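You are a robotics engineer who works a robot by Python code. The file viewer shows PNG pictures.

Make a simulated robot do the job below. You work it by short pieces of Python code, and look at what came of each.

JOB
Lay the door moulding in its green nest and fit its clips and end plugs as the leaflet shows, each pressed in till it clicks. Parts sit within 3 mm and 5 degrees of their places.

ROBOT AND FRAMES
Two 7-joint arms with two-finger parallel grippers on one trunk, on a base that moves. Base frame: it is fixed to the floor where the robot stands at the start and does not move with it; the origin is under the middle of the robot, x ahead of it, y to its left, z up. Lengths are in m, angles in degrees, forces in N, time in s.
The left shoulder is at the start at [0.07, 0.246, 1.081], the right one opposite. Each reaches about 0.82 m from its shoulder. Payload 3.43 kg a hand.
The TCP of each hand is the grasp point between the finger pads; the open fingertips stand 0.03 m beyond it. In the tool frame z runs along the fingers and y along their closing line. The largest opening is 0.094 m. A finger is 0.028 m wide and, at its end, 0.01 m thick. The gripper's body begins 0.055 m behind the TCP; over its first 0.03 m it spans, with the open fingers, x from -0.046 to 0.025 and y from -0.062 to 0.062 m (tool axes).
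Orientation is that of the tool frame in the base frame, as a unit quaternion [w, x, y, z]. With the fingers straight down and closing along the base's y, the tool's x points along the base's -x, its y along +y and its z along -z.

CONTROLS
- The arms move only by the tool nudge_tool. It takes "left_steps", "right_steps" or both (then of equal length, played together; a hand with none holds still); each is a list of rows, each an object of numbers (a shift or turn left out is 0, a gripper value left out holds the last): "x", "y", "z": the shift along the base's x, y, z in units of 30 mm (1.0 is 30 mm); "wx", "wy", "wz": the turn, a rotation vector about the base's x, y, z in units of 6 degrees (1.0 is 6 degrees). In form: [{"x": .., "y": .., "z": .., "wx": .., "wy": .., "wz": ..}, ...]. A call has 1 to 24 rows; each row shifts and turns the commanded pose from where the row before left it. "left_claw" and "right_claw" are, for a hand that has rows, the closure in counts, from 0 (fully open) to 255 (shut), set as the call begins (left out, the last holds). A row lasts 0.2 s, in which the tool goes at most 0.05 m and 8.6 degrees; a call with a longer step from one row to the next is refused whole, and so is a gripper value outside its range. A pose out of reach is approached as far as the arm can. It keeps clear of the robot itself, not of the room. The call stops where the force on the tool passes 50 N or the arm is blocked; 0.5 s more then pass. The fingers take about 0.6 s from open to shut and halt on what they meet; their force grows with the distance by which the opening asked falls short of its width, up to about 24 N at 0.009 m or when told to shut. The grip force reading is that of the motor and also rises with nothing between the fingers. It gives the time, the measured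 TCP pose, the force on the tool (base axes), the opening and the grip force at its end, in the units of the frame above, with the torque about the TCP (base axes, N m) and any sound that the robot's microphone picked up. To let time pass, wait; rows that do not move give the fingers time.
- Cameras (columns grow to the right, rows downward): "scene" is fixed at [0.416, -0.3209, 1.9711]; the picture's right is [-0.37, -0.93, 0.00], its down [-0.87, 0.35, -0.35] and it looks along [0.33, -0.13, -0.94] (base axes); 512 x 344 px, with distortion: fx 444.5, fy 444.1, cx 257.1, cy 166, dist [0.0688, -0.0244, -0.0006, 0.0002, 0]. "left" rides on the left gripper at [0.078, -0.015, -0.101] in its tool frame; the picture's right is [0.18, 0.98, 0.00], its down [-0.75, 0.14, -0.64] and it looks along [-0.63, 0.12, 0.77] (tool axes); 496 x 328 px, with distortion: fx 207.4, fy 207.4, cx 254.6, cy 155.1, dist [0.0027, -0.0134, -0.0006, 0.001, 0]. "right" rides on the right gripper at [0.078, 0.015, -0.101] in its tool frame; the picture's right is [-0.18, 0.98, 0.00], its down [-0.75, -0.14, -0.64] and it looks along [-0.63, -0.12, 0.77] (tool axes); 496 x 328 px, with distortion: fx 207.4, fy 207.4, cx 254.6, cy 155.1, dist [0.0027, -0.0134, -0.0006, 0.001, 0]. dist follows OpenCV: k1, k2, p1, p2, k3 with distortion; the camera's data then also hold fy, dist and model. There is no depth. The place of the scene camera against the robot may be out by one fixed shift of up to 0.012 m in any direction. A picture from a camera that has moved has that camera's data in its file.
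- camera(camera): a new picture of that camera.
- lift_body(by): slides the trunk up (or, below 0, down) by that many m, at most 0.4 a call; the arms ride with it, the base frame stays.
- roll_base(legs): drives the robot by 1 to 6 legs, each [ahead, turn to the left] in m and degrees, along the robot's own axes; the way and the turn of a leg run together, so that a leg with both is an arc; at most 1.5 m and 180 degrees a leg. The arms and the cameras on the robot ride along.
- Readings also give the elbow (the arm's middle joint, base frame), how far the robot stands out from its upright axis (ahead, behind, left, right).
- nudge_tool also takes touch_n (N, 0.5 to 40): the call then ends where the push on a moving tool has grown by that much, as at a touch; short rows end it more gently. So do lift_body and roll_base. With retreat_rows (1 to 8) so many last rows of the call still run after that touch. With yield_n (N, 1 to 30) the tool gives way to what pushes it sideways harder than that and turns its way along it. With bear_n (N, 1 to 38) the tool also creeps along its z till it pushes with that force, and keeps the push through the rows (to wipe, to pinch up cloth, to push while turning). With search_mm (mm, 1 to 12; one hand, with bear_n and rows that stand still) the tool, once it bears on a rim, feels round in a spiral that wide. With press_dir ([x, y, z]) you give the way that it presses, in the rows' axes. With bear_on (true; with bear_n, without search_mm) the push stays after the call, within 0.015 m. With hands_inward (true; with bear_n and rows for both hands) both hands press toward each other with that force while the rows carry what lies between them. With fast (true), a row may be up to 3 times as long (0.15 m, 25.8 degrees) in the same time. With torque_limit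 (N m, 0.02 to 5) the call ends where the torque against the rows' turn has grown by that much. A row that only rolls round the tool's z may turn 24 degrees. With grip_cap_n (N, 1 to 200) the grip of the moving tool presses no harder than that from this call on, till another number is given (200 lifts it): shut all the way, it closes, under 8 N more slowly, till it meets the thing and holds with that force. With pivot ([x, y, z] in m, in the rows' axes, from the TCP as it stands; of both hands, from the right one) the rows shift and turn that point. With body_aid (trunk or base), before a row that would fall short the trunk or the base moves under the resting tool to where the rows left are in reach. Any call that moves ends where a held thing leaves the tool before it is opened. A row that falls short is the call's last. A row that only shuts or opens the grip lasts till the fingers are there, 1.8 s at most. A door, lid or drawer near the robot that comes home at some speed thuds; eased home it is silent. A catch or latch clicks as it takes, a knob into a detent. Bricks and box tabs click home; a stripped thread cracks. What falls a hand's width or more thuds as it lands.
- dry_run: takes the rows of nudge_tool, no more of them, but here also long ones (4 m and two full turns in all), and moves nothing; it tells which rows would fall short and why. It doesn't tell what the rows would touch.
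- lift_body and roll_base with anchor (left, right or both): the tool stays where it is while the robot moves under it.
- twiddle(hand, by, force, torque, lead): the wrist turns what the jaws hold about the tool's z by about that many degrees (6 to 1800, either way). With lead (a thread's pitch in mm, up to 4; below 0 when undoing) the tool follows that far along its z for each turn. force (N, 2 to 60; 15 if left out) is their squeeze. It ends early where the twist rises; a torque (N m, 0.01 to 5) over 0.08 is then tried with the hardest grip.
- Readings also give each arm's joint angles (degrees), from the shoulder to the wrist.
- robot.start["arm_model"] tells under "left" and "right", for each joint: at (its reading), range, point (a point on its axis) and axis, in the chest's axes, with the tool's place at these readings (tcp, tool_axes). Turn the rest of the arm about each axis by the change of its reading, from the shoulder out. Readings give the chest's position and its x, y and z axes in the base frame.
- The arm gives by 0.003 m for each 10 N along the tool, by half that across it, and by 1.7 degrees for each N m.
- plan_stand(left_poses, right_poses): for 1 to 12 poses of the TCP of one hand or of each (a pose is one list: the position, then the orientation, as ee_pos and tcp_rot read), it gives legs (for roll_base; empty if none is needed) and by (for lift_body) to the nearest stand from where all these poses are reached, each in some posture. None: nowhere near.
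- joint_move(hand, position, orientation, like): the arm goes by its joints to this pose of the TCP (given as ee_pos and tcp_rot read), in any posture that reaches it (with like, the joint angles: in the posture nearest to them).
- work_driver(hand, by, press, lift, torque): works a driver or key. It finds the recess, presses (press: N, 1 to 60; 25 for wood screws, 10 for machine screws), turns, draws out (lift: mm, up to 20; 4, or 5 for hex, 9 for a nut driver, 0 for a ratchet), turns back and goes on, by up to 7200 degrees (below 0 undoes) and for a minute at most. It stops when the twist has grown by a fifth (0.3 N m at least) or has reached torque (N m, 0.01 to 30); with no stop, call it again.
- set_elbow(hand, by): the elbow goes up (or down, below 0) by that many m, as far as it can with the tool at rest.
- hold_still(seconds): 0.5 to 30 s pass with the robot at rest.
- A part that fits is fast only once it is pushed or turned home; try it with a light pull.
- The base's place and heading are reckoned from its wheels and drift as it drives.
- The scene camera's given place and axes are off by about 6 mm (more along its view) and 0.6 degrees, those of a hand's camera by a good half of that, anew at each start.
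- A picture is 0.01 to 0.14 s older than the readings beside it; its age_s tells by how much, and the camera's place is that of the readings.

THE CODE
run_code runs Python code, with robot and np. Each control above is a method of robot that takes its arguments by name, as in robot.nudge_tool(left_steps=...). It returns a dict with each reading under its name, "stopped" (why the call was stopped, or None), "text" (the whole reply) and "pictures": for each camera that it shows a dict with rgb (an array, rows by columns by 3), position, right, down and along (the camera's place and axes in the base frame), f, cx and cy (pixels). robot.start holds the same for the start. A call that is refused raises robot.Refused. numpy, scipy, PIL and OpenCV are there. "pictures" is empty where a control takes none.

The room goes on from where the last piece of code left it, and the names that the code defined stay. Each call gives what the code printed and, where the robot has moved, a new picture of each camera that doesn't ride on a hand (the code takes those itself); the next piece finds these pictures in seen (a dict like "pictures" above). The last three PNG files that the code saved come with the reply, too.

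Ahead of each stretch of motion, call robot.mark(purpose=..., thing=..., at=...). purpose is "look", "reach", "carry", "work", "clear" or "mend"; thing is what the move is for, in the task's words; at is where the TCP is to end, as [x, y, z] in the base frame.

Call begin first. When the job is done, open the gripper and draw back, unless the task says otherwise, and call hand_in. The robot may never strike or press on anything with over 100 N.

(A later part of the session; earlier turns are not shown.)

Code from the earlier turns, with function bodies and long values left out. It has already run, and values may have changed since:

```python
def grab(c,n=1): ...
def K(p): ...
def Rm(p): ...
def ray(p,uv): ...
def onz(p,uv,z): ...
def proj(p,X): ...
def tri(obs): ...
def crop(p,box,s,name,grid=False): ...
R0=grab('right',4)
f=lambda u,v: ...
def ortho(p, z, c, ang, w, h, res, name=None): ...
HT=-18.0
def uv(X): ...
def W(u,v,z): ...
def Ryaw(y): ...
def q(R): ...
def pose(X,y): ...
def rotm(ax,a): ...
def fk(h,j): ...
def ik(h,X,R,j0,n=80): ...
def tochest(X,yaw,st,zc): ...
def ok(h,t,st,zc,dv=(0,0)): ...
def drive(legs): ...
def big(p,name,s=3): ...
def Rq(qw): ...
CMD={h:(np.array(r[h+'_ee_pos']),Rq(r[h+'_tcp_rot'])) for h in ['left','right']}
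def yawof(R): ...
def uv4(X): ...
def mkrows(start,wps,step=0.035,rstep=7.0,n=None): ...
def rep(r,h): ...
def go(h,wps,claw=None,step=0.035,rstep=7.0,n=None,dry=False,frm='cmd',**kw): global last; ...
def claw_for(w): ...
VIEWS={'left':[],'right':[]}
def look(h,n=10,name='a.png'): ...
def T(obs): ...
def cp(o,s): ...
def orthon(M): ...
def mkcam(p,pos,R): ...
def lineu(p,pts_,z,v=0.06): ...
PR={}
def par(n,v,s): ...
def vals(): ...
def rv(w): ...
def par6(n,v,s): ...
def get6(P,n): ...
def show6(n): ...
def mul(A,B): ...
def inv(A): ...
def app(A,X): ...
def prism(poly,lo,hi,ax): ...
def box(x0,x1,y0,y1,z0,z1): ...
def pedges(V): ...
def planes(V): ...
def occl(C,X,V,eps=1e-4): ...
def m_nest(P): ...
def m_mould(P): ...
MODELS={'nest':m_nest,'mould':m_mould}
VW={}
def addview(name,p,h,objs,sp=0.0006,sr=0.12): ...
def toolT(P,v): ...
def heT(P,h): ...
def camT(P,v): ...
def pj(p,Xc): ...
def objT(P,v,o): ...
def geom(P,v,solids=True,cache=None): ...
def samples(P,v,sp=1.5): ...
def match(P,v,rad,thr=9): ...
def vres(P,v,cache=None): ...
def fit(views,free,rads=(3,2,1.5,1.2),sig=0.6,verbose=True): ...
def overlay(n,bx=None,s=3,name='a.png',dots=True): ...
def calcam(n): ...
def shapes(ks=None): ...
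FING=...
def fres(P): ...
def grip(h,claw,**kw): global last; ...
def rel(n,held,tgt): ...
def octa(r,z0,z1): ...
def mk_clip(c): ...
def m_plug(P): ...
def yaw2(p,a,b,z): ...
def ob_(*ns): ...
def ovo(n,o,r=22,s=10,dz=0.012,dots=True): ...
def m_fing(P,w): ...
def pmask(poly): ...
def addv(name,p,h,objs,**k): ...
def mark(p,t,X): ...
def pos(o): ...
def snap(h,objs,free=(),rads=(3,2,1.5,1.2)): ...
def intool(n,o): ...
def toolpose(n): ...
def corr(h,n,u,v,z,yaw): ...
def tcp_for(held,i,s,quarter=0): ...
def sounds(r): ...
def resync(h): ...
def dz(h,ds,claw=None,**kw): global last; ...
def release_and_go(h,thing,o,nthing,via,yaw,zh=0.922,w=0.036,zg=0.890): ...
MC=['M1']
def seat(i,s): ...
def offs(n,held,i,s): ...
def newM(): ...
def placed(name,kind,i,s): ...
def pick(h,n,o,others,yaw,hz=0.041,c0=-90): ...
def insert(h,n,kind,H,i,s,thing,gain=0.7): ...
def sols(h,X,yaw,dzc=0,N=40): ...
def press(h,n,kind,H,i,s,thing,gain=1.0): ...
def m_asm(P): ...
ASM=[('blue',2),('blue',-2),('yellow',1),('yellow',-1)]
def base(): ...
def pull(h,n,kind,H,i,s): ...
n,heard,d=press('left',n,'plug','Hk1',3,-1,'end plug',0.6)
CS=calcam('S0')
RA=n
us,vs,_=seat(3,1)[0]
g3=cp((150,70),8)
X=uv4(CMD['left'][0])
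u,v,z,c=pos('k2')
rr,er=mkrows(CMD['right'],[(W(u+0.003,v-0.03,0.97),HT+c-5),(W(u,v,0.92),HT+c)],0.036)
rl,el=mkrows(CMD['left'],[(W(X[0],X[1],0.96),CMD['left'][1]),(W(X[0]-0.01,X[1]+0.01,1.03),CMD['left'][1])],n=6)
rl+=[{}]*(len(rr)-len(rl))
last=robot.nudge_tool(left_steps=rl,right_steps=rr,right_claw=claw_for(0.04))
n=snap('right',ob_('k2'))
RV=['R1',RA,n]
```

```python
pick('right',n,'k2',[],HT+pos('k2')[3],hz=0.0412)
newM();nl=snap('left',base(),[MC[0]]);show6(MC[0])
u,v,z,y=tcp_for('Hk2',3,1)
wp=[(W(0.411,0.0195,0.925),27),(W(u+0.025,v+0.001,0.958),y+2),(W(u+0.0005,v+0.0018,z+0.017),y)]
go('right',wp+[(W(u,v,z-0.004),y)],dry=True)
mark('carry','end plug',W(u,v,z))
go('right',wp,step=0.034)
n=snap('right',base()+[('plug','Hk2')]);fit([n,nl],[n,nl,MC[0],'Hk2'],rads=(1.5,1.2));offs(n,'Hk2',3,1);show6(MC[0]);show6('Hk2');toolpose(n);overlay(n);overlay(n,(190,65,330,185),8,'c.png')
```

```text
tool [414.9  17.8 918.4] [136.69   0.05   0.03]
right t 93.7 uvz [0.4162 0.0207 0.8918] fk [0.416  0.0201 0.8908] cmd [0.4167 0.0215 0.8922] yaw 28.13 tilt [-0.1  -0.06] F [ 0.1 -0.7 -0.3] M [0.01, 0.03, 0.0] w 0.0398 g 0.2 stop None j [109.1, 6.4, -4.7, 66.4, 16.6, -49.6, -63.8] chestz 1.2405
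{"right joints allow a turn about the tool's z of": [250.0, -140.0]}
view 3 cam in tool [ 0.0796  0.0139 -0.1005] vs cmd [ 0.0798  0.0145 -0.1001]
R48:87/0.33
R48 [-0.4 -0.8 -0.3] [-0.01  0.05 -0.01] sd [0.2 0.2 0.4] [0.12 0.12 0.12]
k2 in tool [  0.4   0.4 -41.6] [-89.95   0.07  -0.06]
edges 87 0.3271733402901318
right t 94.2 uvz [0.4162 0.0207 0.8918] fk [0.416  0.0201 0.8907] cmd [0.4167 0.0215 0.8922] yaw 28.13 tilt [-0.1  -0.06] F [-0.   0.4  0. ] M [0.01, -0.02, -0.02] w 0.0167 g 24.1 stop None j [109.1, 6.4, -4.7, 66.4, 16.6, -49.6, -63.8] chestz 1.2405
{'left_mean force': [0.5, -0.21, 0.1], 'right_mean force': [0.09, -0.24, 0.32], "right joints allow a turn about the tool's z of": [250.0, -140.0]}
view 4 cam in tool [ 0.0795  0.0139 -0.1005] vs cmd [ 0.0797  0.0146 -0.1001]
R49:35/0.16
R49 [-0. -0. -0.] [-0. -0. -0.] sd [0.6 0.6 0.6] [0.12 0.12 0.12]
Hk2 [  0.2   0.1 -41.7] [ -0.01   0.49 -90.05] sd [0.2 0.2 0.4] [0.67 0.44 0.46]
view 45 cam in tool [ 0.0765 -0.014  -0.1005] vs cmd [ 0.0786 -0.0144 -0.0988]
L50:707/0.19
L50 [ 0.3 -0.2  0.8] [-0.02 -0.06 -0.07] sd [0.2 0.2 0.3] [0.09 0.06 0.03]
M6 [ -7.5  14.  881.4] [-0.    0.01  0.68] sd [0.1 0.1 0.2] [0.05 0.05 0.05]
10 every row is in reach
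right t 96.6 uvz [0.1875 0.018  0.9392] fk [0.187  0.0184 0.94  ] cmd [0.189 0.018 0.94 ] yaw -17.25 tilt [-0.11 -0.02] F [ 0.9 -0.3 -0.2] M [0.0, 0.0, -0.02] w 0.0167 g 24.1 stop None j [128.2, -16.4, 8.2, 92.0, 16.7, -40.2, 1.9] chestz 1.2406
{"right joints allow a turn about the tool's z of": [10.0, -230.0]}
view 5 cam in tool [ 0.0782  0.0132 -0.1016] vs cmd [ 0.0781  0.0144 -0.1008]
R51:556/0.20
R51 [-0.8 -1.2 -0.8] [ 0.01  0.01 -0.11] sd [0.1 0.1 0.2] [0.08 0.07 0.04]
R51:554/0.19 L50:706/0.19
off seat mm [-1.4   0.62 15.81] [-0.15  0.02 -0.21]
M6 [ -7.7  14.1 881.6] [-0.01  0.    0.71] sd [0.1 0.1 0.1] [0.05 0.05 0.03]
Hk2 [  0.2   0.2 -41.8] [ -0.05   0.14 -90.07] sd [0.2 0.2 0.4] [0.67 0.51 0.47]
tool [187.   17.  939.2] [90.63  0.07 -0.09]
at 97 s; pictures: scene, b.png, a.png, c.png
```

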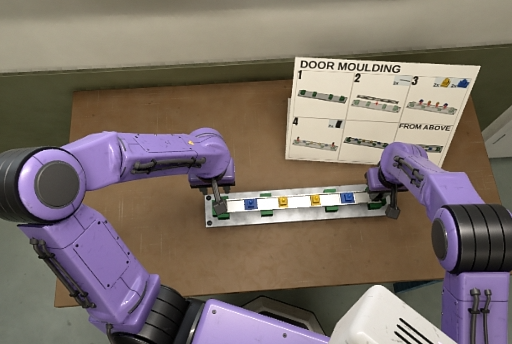

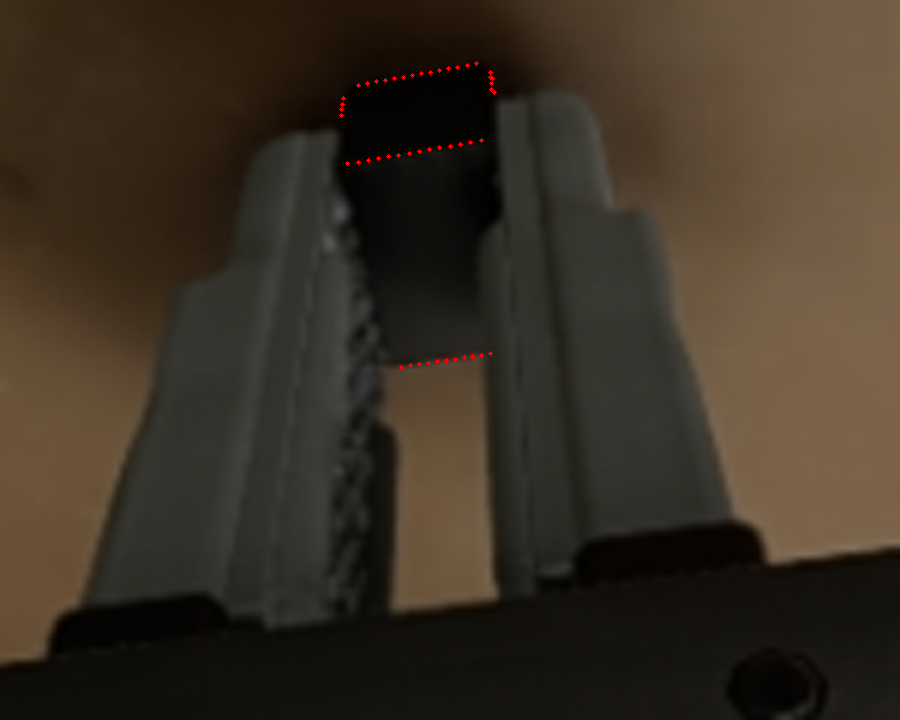

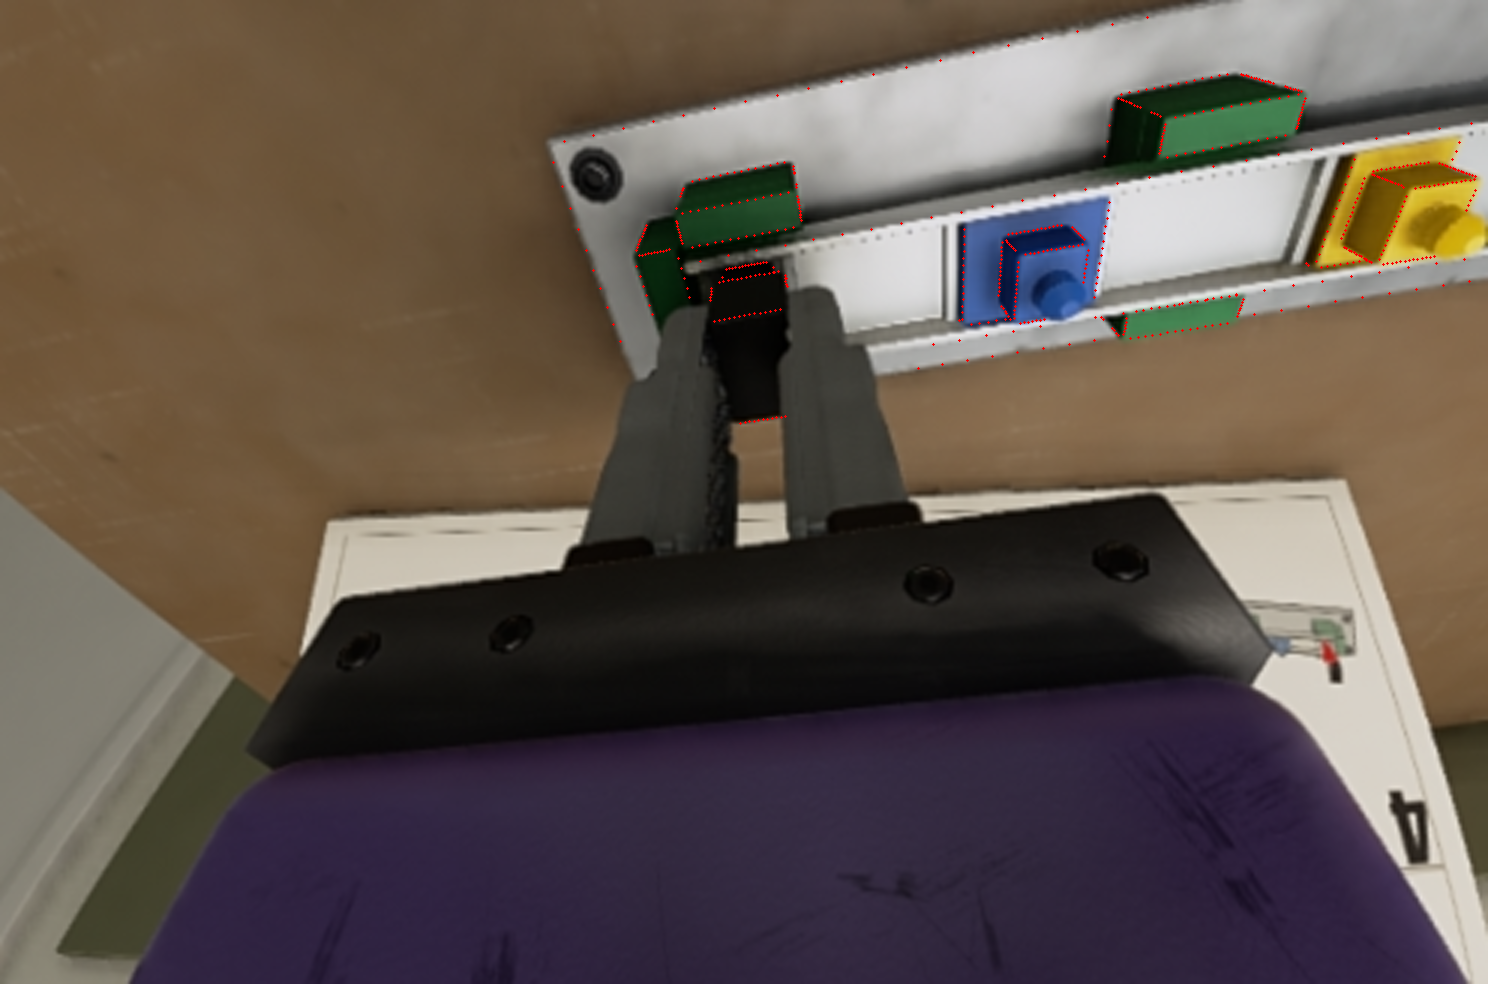

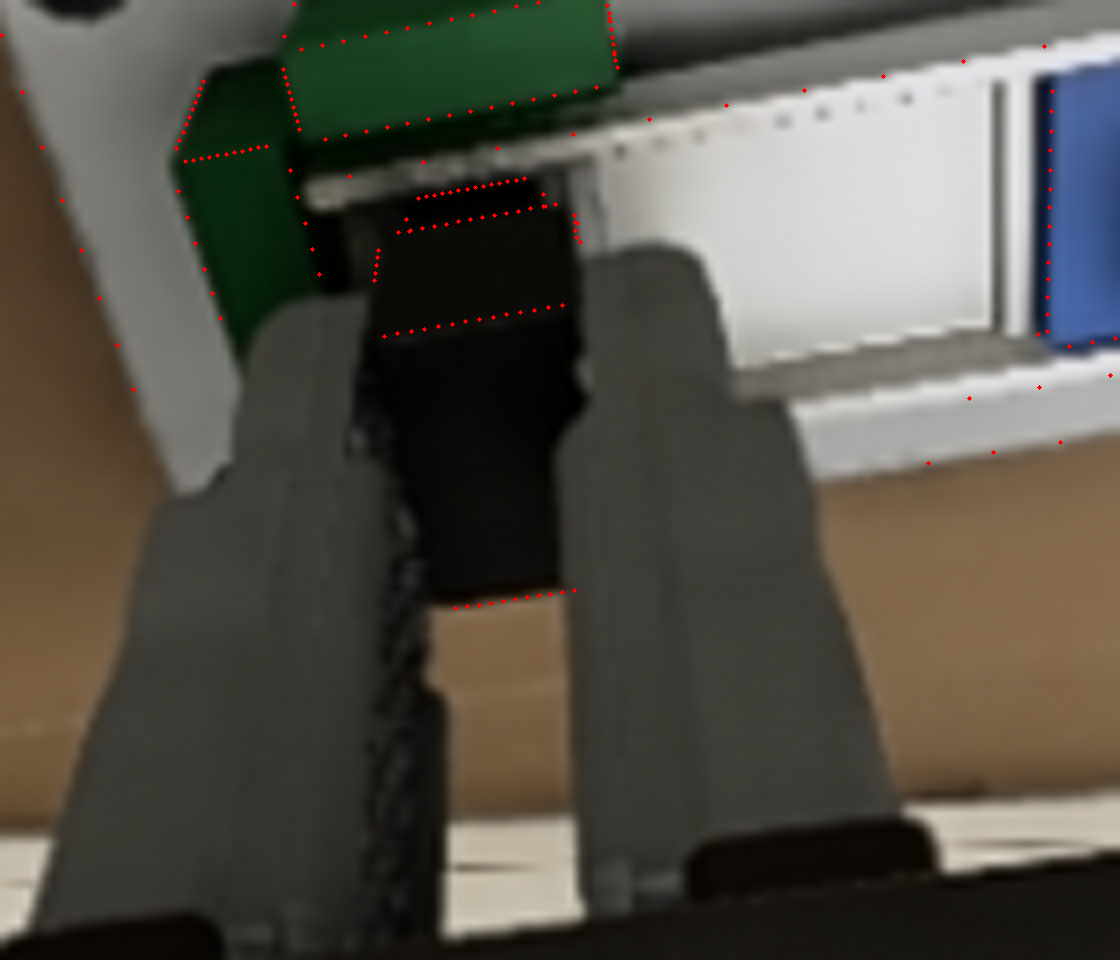

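```python
n,heard,d=insert('right',n,'plug','Hk2',3,1,'end plug',gain=0.85)
if heard and not last['stopped']: n=pull('right',n,'plug','Hk2',3,1)
```

```text
tool [187.   17.  939.2] [90.63  0.07 -0.09]
tool [187.   17.  939.2] [90.63  0.07 -0.09]
right t 97.3 uvz [0.1894 0.0182 0.9357] fk [0.1894 0.0172 0.936 ] cmd [0.1901 0.0174 0.9357] yaw -17.25 tilt [-0.09 -0.13] F [ 0.4 -0.1  0.3] M [-0.01, 0.03, 0.03] w 0.0167 g 24.3 stop None j [127.2, -15.5, 8.6, 91.7, 14.5, -39.6, 2.8] chestz 1.242
{"right joints allow a turn about the tool's z of": [20.0, -230.0]}
view 6 cam in tool [ 0.0784  0.014  -0.1001] vs cmd [ 0.0773  0.0147 -0.1003]
R52:535/0.19
R52 [-0.9 -1.3 -0.4] [-0.04 -0.02 -0.05] sd [0.1 0.1 0.2] [0.08 0.07 0.04]
off seat mm [ 0.43  0.15 11.81] [ 0.01  0.04 -0.28]
tool [188.8  16.6 935.2] [90.8   0.09 -0.15]
tool [188.8  16.6 935.2] [90.8   0.09 -0.15]
right t 99.1 uvz [0.1898 0.0168 0.9249] fk [0.1902 0.0155 0.923 ] cmd [0.1896 0.0171 0.9199] yaw -17.36 tilt [-0.13  0.09] F [-0.4 -0.2 10.7] M [0.04, 0.01, 0.0] w 0.0167 g 24.1 stop None j [124.9, -13.9, 9.6, 90.9, 9.9, -38.2, 5.4] chestz 1.2413
{"right joints allow a turn about the tool's z of": [30.0, -230.0], 'heard': 'snap'}
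>> heard: snap
view 7 cam in tool [ 0.077   0.0149 -0.1008] vs cmd [ 0.0775  0.0148 -0.1057]
R53:491/0.20
R53 [-1.4 -0.7  0.1] [-0.09 -0.06 -0.03] sd [0.1 0.1 0.1] [0.08 0.06 0.04]
off seat mm [-0.02 -0.49  0.77] [-0.09  0.04 -0.24]
right t 100.0 uvz [0.1894 0.0157 0.9246] fk [0.1891 0.0172 0.9257] cmd [0.1896 0.0171 0.9268] yaw -17.36 tilt [-0.11 -0.02] F [-0.5 -0.3 -1.7] M [-0.02, -0.05, -0.03] w 0.0167 g 23.7 stop None j [125.3, -13.9, 9.7, 91.2, 10.0, -38.3, 5.5] chestz 1.2424
{'left_mean force': [0.13, -0.19, -0.27], 'right_mean force': [0.46, 0.23, -1.23], "right joints allow a turn about the tool's z of": [30.0, -230.0]}
view 8 cam in tool [ 0.0763  0.014  -0.1016] vs cmd [ 0.0777  0.0143 -0.0995]
R54:487/0.19
R54 [-1.2 -1.1  0.4] [-0.05  0.    0.01] sd [0.1 0.1 0.2] [0.09 0.09 0.04]
off seat mm [-0.02 -0.63  2.21] [-0.09  0.06 -0.23]
rel mm [195.9   -0.43   1.01] yaw,pitch,roll [-0.12  0.12 -0.03]
at 100 s; pictures: scene, a.png, b.png
```

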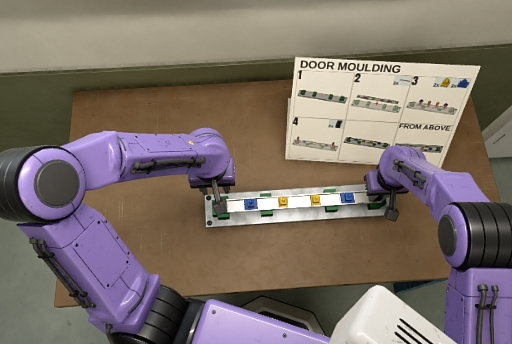

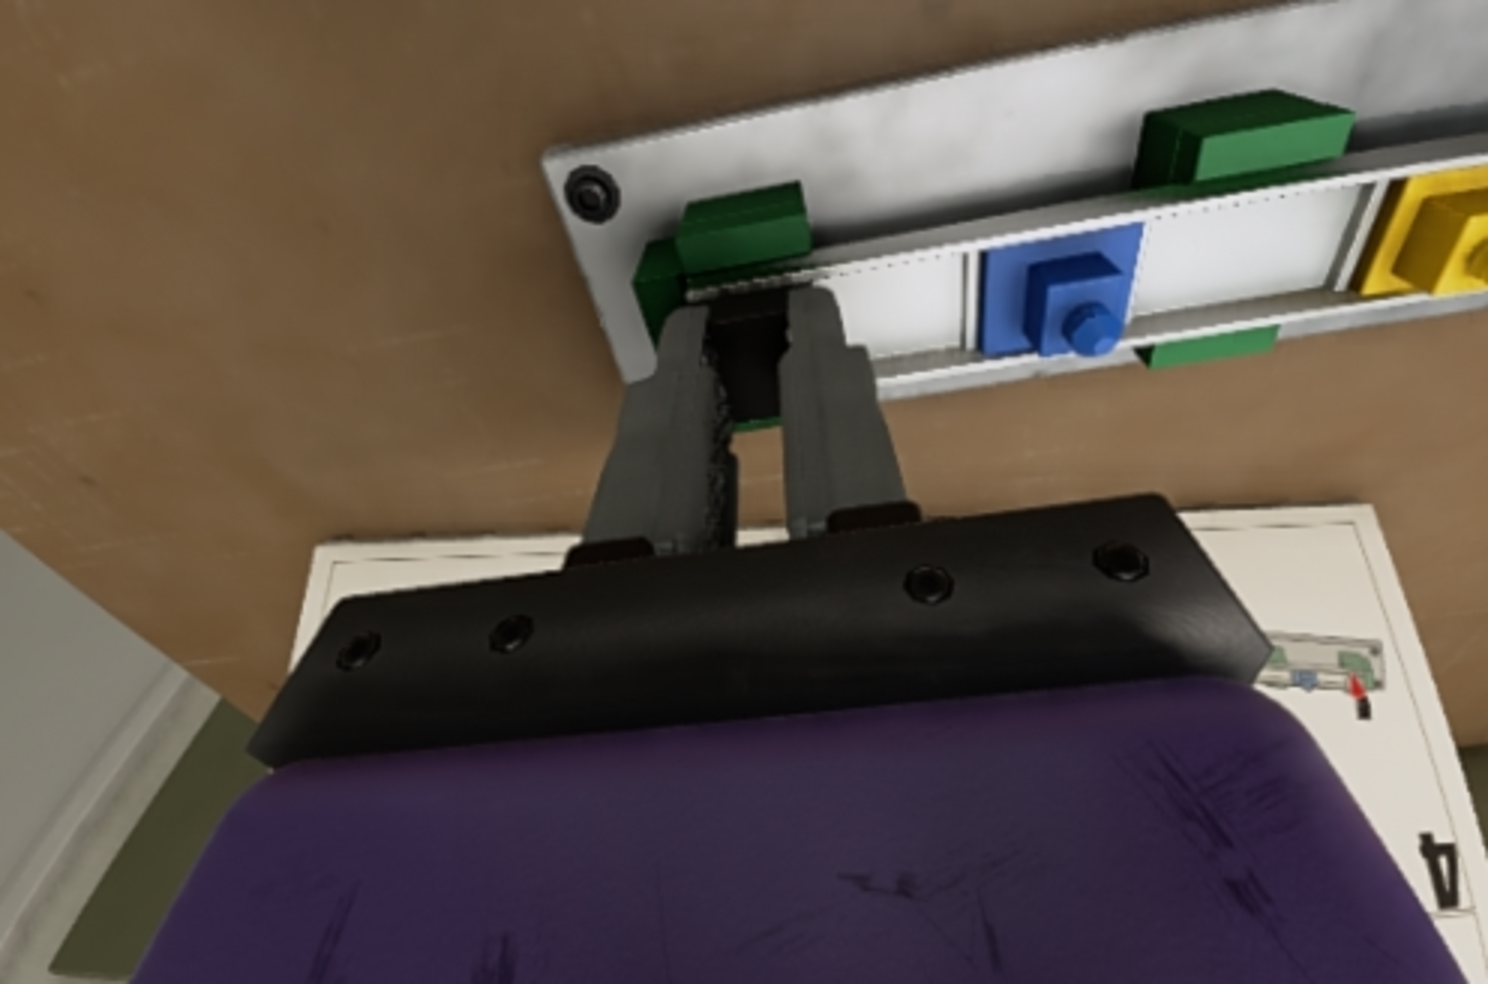

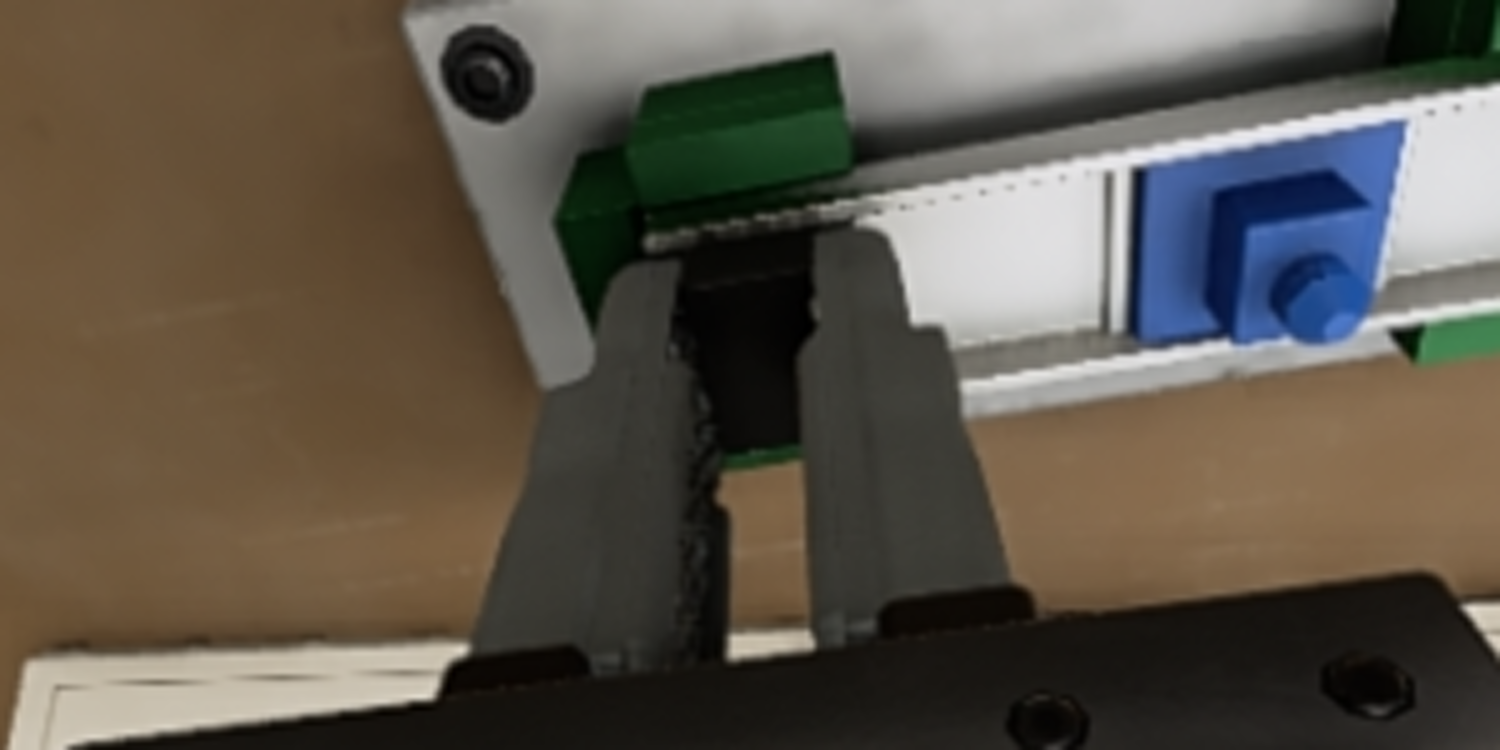

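```python
X=uv4(CMD['right'][0]);mark('clear','end plug',W(0.22,0.005,1.04))
dz('right',[-0.0015],claw=claw_for(0.045))
rr,er=mkrows(CMD['right'],[(W(X[0],X[1],0.965),CMD['right'][1]),(W(0.22,0.005,1.04),CMD['right'][1])],0.03)
rl=[{}]*len(rr)
print(robot.dry_run(right_steps=rr)['text'])
last=robot.nudge_tool(left_steps=rl,right_steps=rr,right_claw=claw_for(0.08),left_claw=claw_for(0.08));CMD['right']=er;rep(last,'right');sounds(last)
ASM.append(('plug',3));newM()
nl=snap('left',base(),[MC[0]]);nr=snap('right',base(),[MC[0]])
for k in 'zab':PR[MC[0]+'.'+k][2]*=10
fit([nl,nr],[nl,nr,MC[0]],rads=(1.5,1.2));rel(nl,MC[0],'N')
objs=[('nest','N'),('mould',MC[0])];FN=[]
for j,(k,x) in enumerate(ASM):
    Xs,c=seat(abs(x),np.sign(x));nm='F%d'%j;par6(nm,list(Xs)+[0,0,c],[0.002]*3+[2]*3);objs.append((k,nm));FN.append(nm)
VW[nl]['objs']=VW[nr]['objs']=objs;fit([nl,nr],FN,rads=(2,1.5,1.2))
for nm,(k,x) in zip(FN,ASM): print(k,x,end=' ');offs(nl,nm,abs(x),np.sign(x))
big(VW[nl]['p'],'a.png');big(VW[nr]['p'],'b.png');crop(grab('scene',4),(180,50,490,245),5,'c.png')
```

```text
right t 100.6 uvz [0.1876 0.0154 0.9256] fk [0.1891 0.0166 0.9259] cmd [0.1896 0.0171 0.9253] yaw -17.36 tilt [-0.13  0.09] F [ 0.5 -0.2  0. ] M [-0.01, 0.0, 0.03] w 0.0451 g 0.0 stop None j [125.4, -13.9, 9.7, 91.4, 10.0, -38.1, 5.4] chestz 1.2425
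{"right joints allow a turn about the tool's z of": [30.0, -230.0]}
every row is in reach
right t 102.4 uvz [0.2184 0.0031 1.0402] fk [0.2193 0.0047 1.0409] cmd [0.22  0.005 1.04 ] yaw -17.36 tilt [-0.13  0.09] F [-0.5  0.4  0.1] M [-0.01, -0.02, -0.05] w 0.0799 g 0.0 stop None j [142.7, -7.1, 10.9, 98.6, 12.0, -50.7, 6.0] chestz 1.2425
{"left joints allow a turn about the tool's z of": [270.0, -170.0], "right joints allow a turn about the tool's z of": [40.0, -240.0]}
view 46 cam in tool [ 0.0782 -0.0139 -0.1009] vs cmd [ 0.0783 -0.0142 -0.0987]
L55:706/0.20
L55 [ 0.1 -1.2  0.5] [-0.1  -0.04 -0.07] sd [0.2 0.2 0.3] [0.09 0.06 0.03]
view 9 cam in tool [ 0.0762  0.0128 -0.1014] vs cmd [ 0.0782  0.0145 -0.1015]
R56:632/0.20
R56 [-1.  -0.9 -0.5] [-0.06  0.01 -0.  ] sd [0.2 0.3 0.3] [0.09 0.07 0.05]
L55:707/0.19 R56:622/0.21
rel mm [ 1.01  0.11 21.06] yaw,pitch,roll [-0.1   0.01 -0.26]
L55:750/0.20 R56:622/0.20
blue 2 off seat mm [-0.72  0.87 -0.99] [ 0.03 -0.43  0.59]
blue -2 off seat mm [-0.18  0.56  1.09] [0.64 0.02 1.79]
yellow 1 off seat mm [0.01 0.15 0.78] [-0.33 -0.25  0.18]
yellow -1 off seat mm [0.03 0.36 1.23] [ 0.26 -0.68  1.61]
plug -3 off seat mm [0.15 0.18 1.85] [-0.32  0.08  1.06]
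plug 3 off seat mm [ 0.46 -0.12  1.19] [ 0.42  0.09 -0.08]
at 102 s; pictures: scene, a.png, b.png, c.png
```

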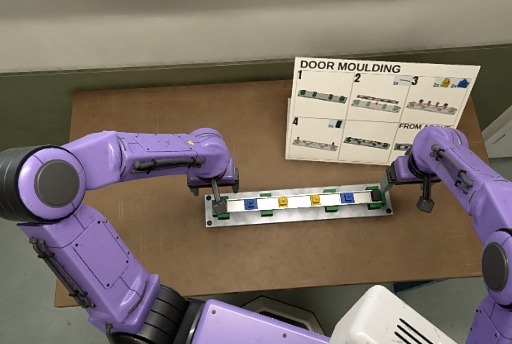

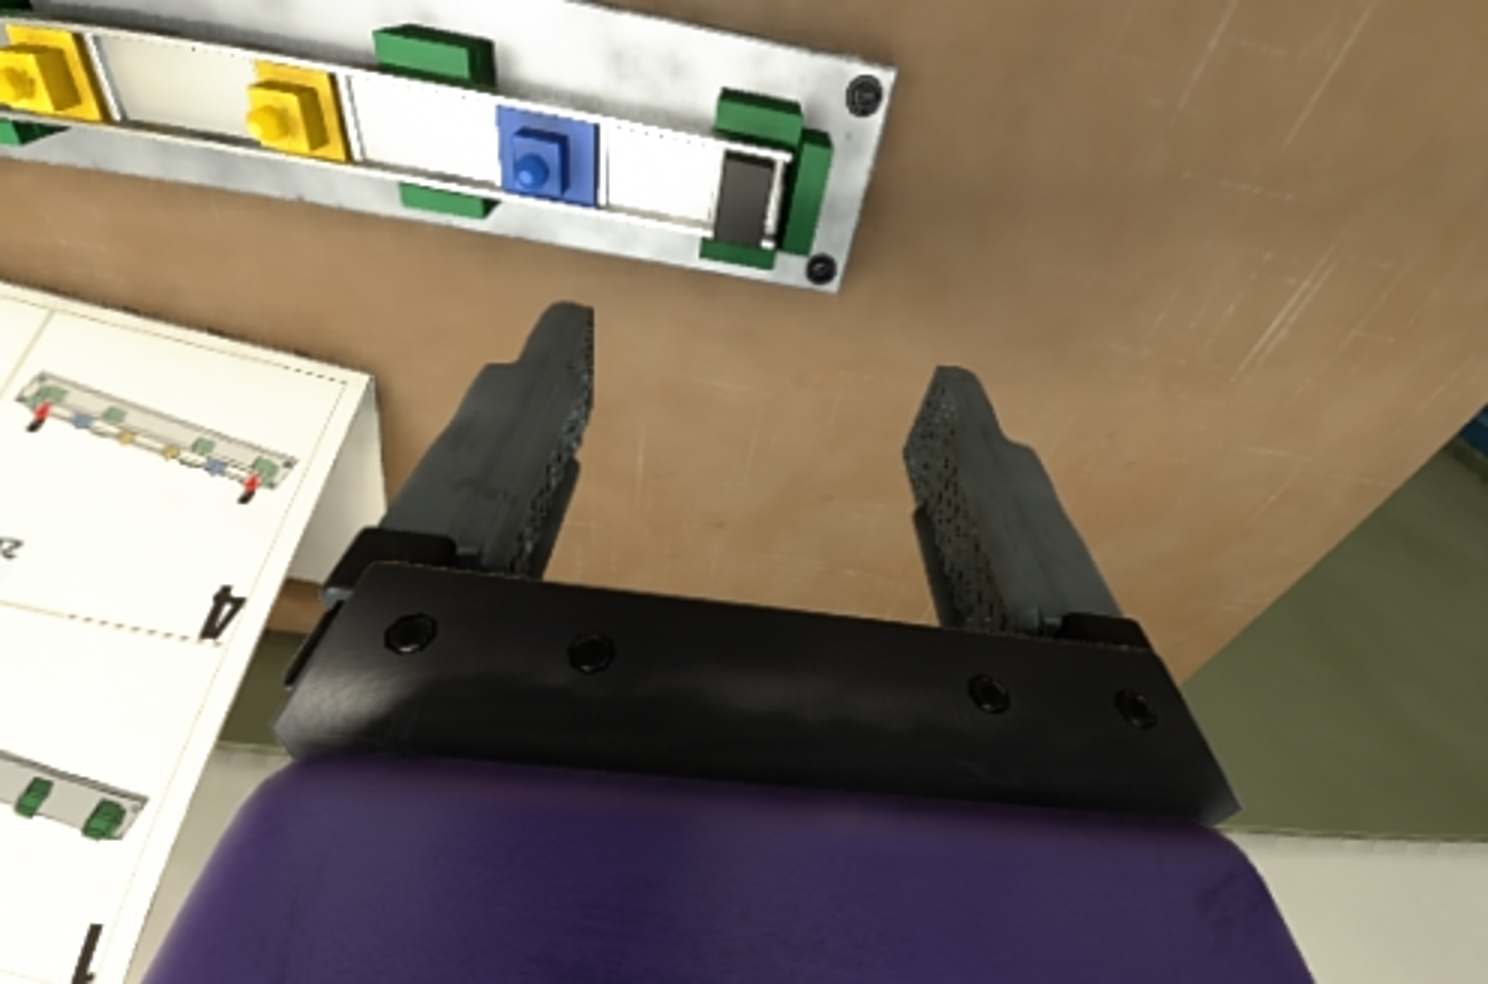

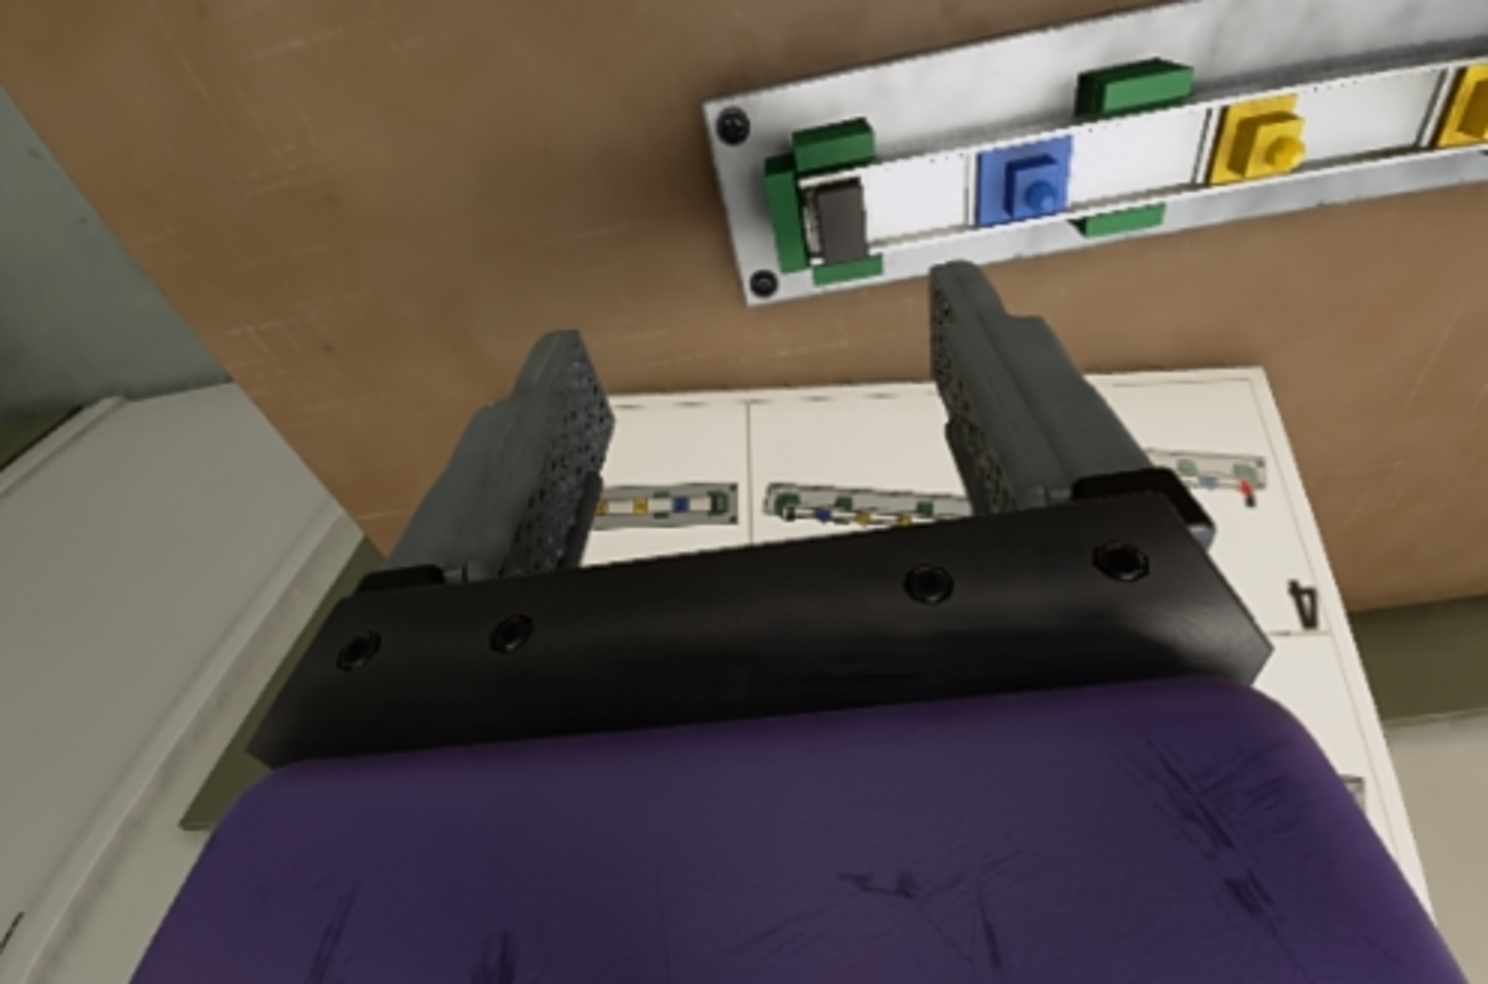

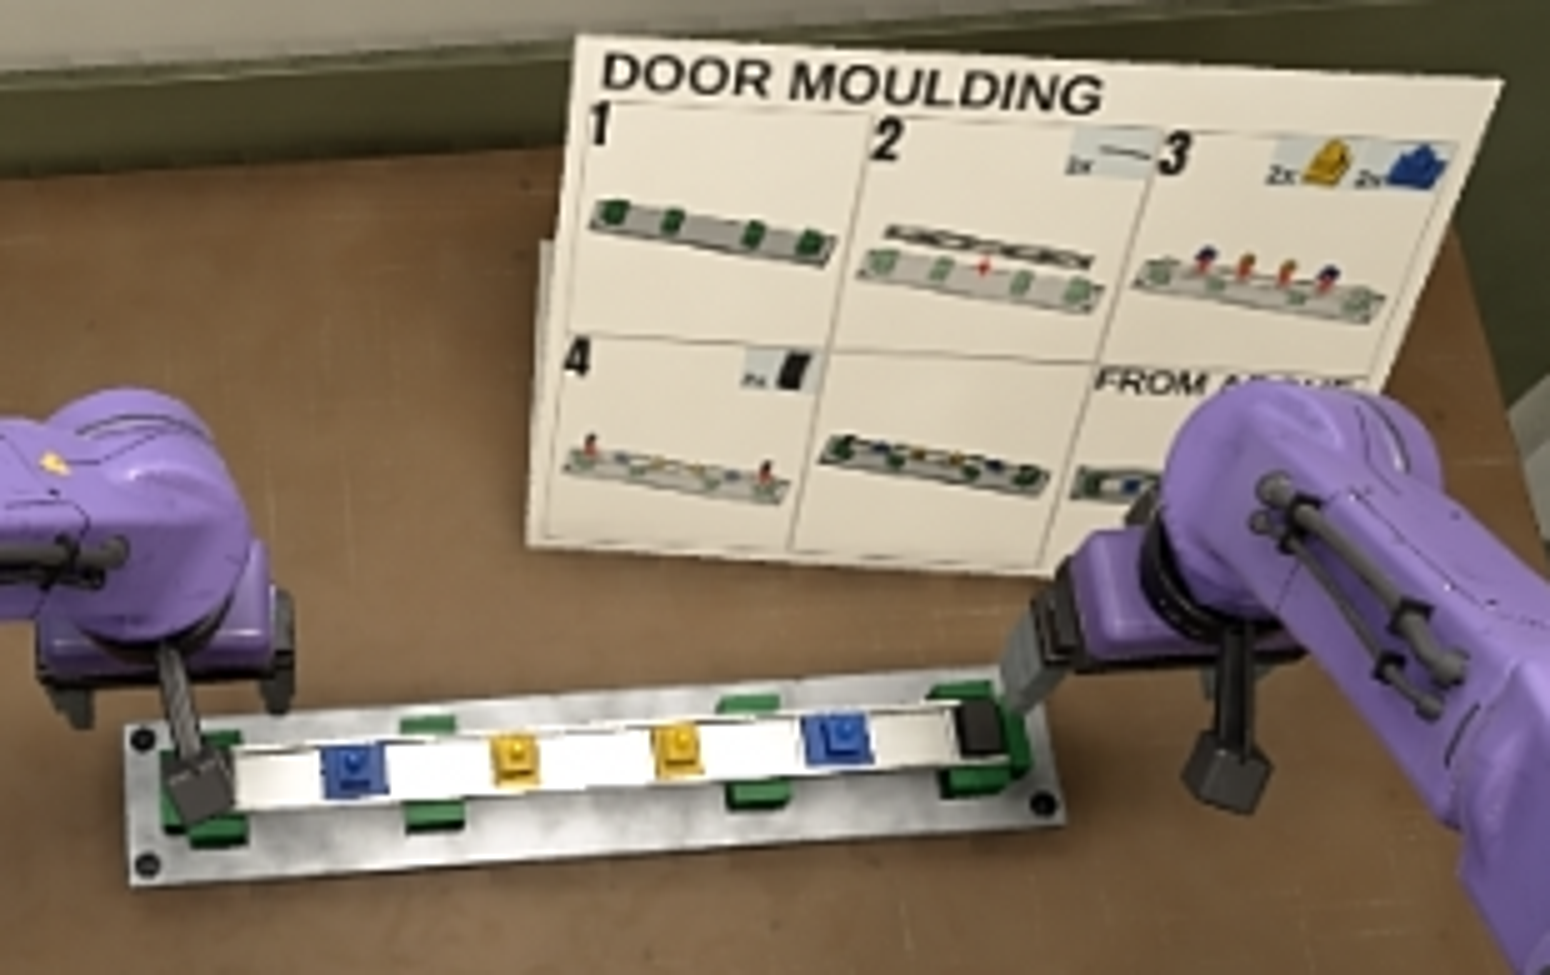

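Request:
hand_in()

```text
Handed in.
```

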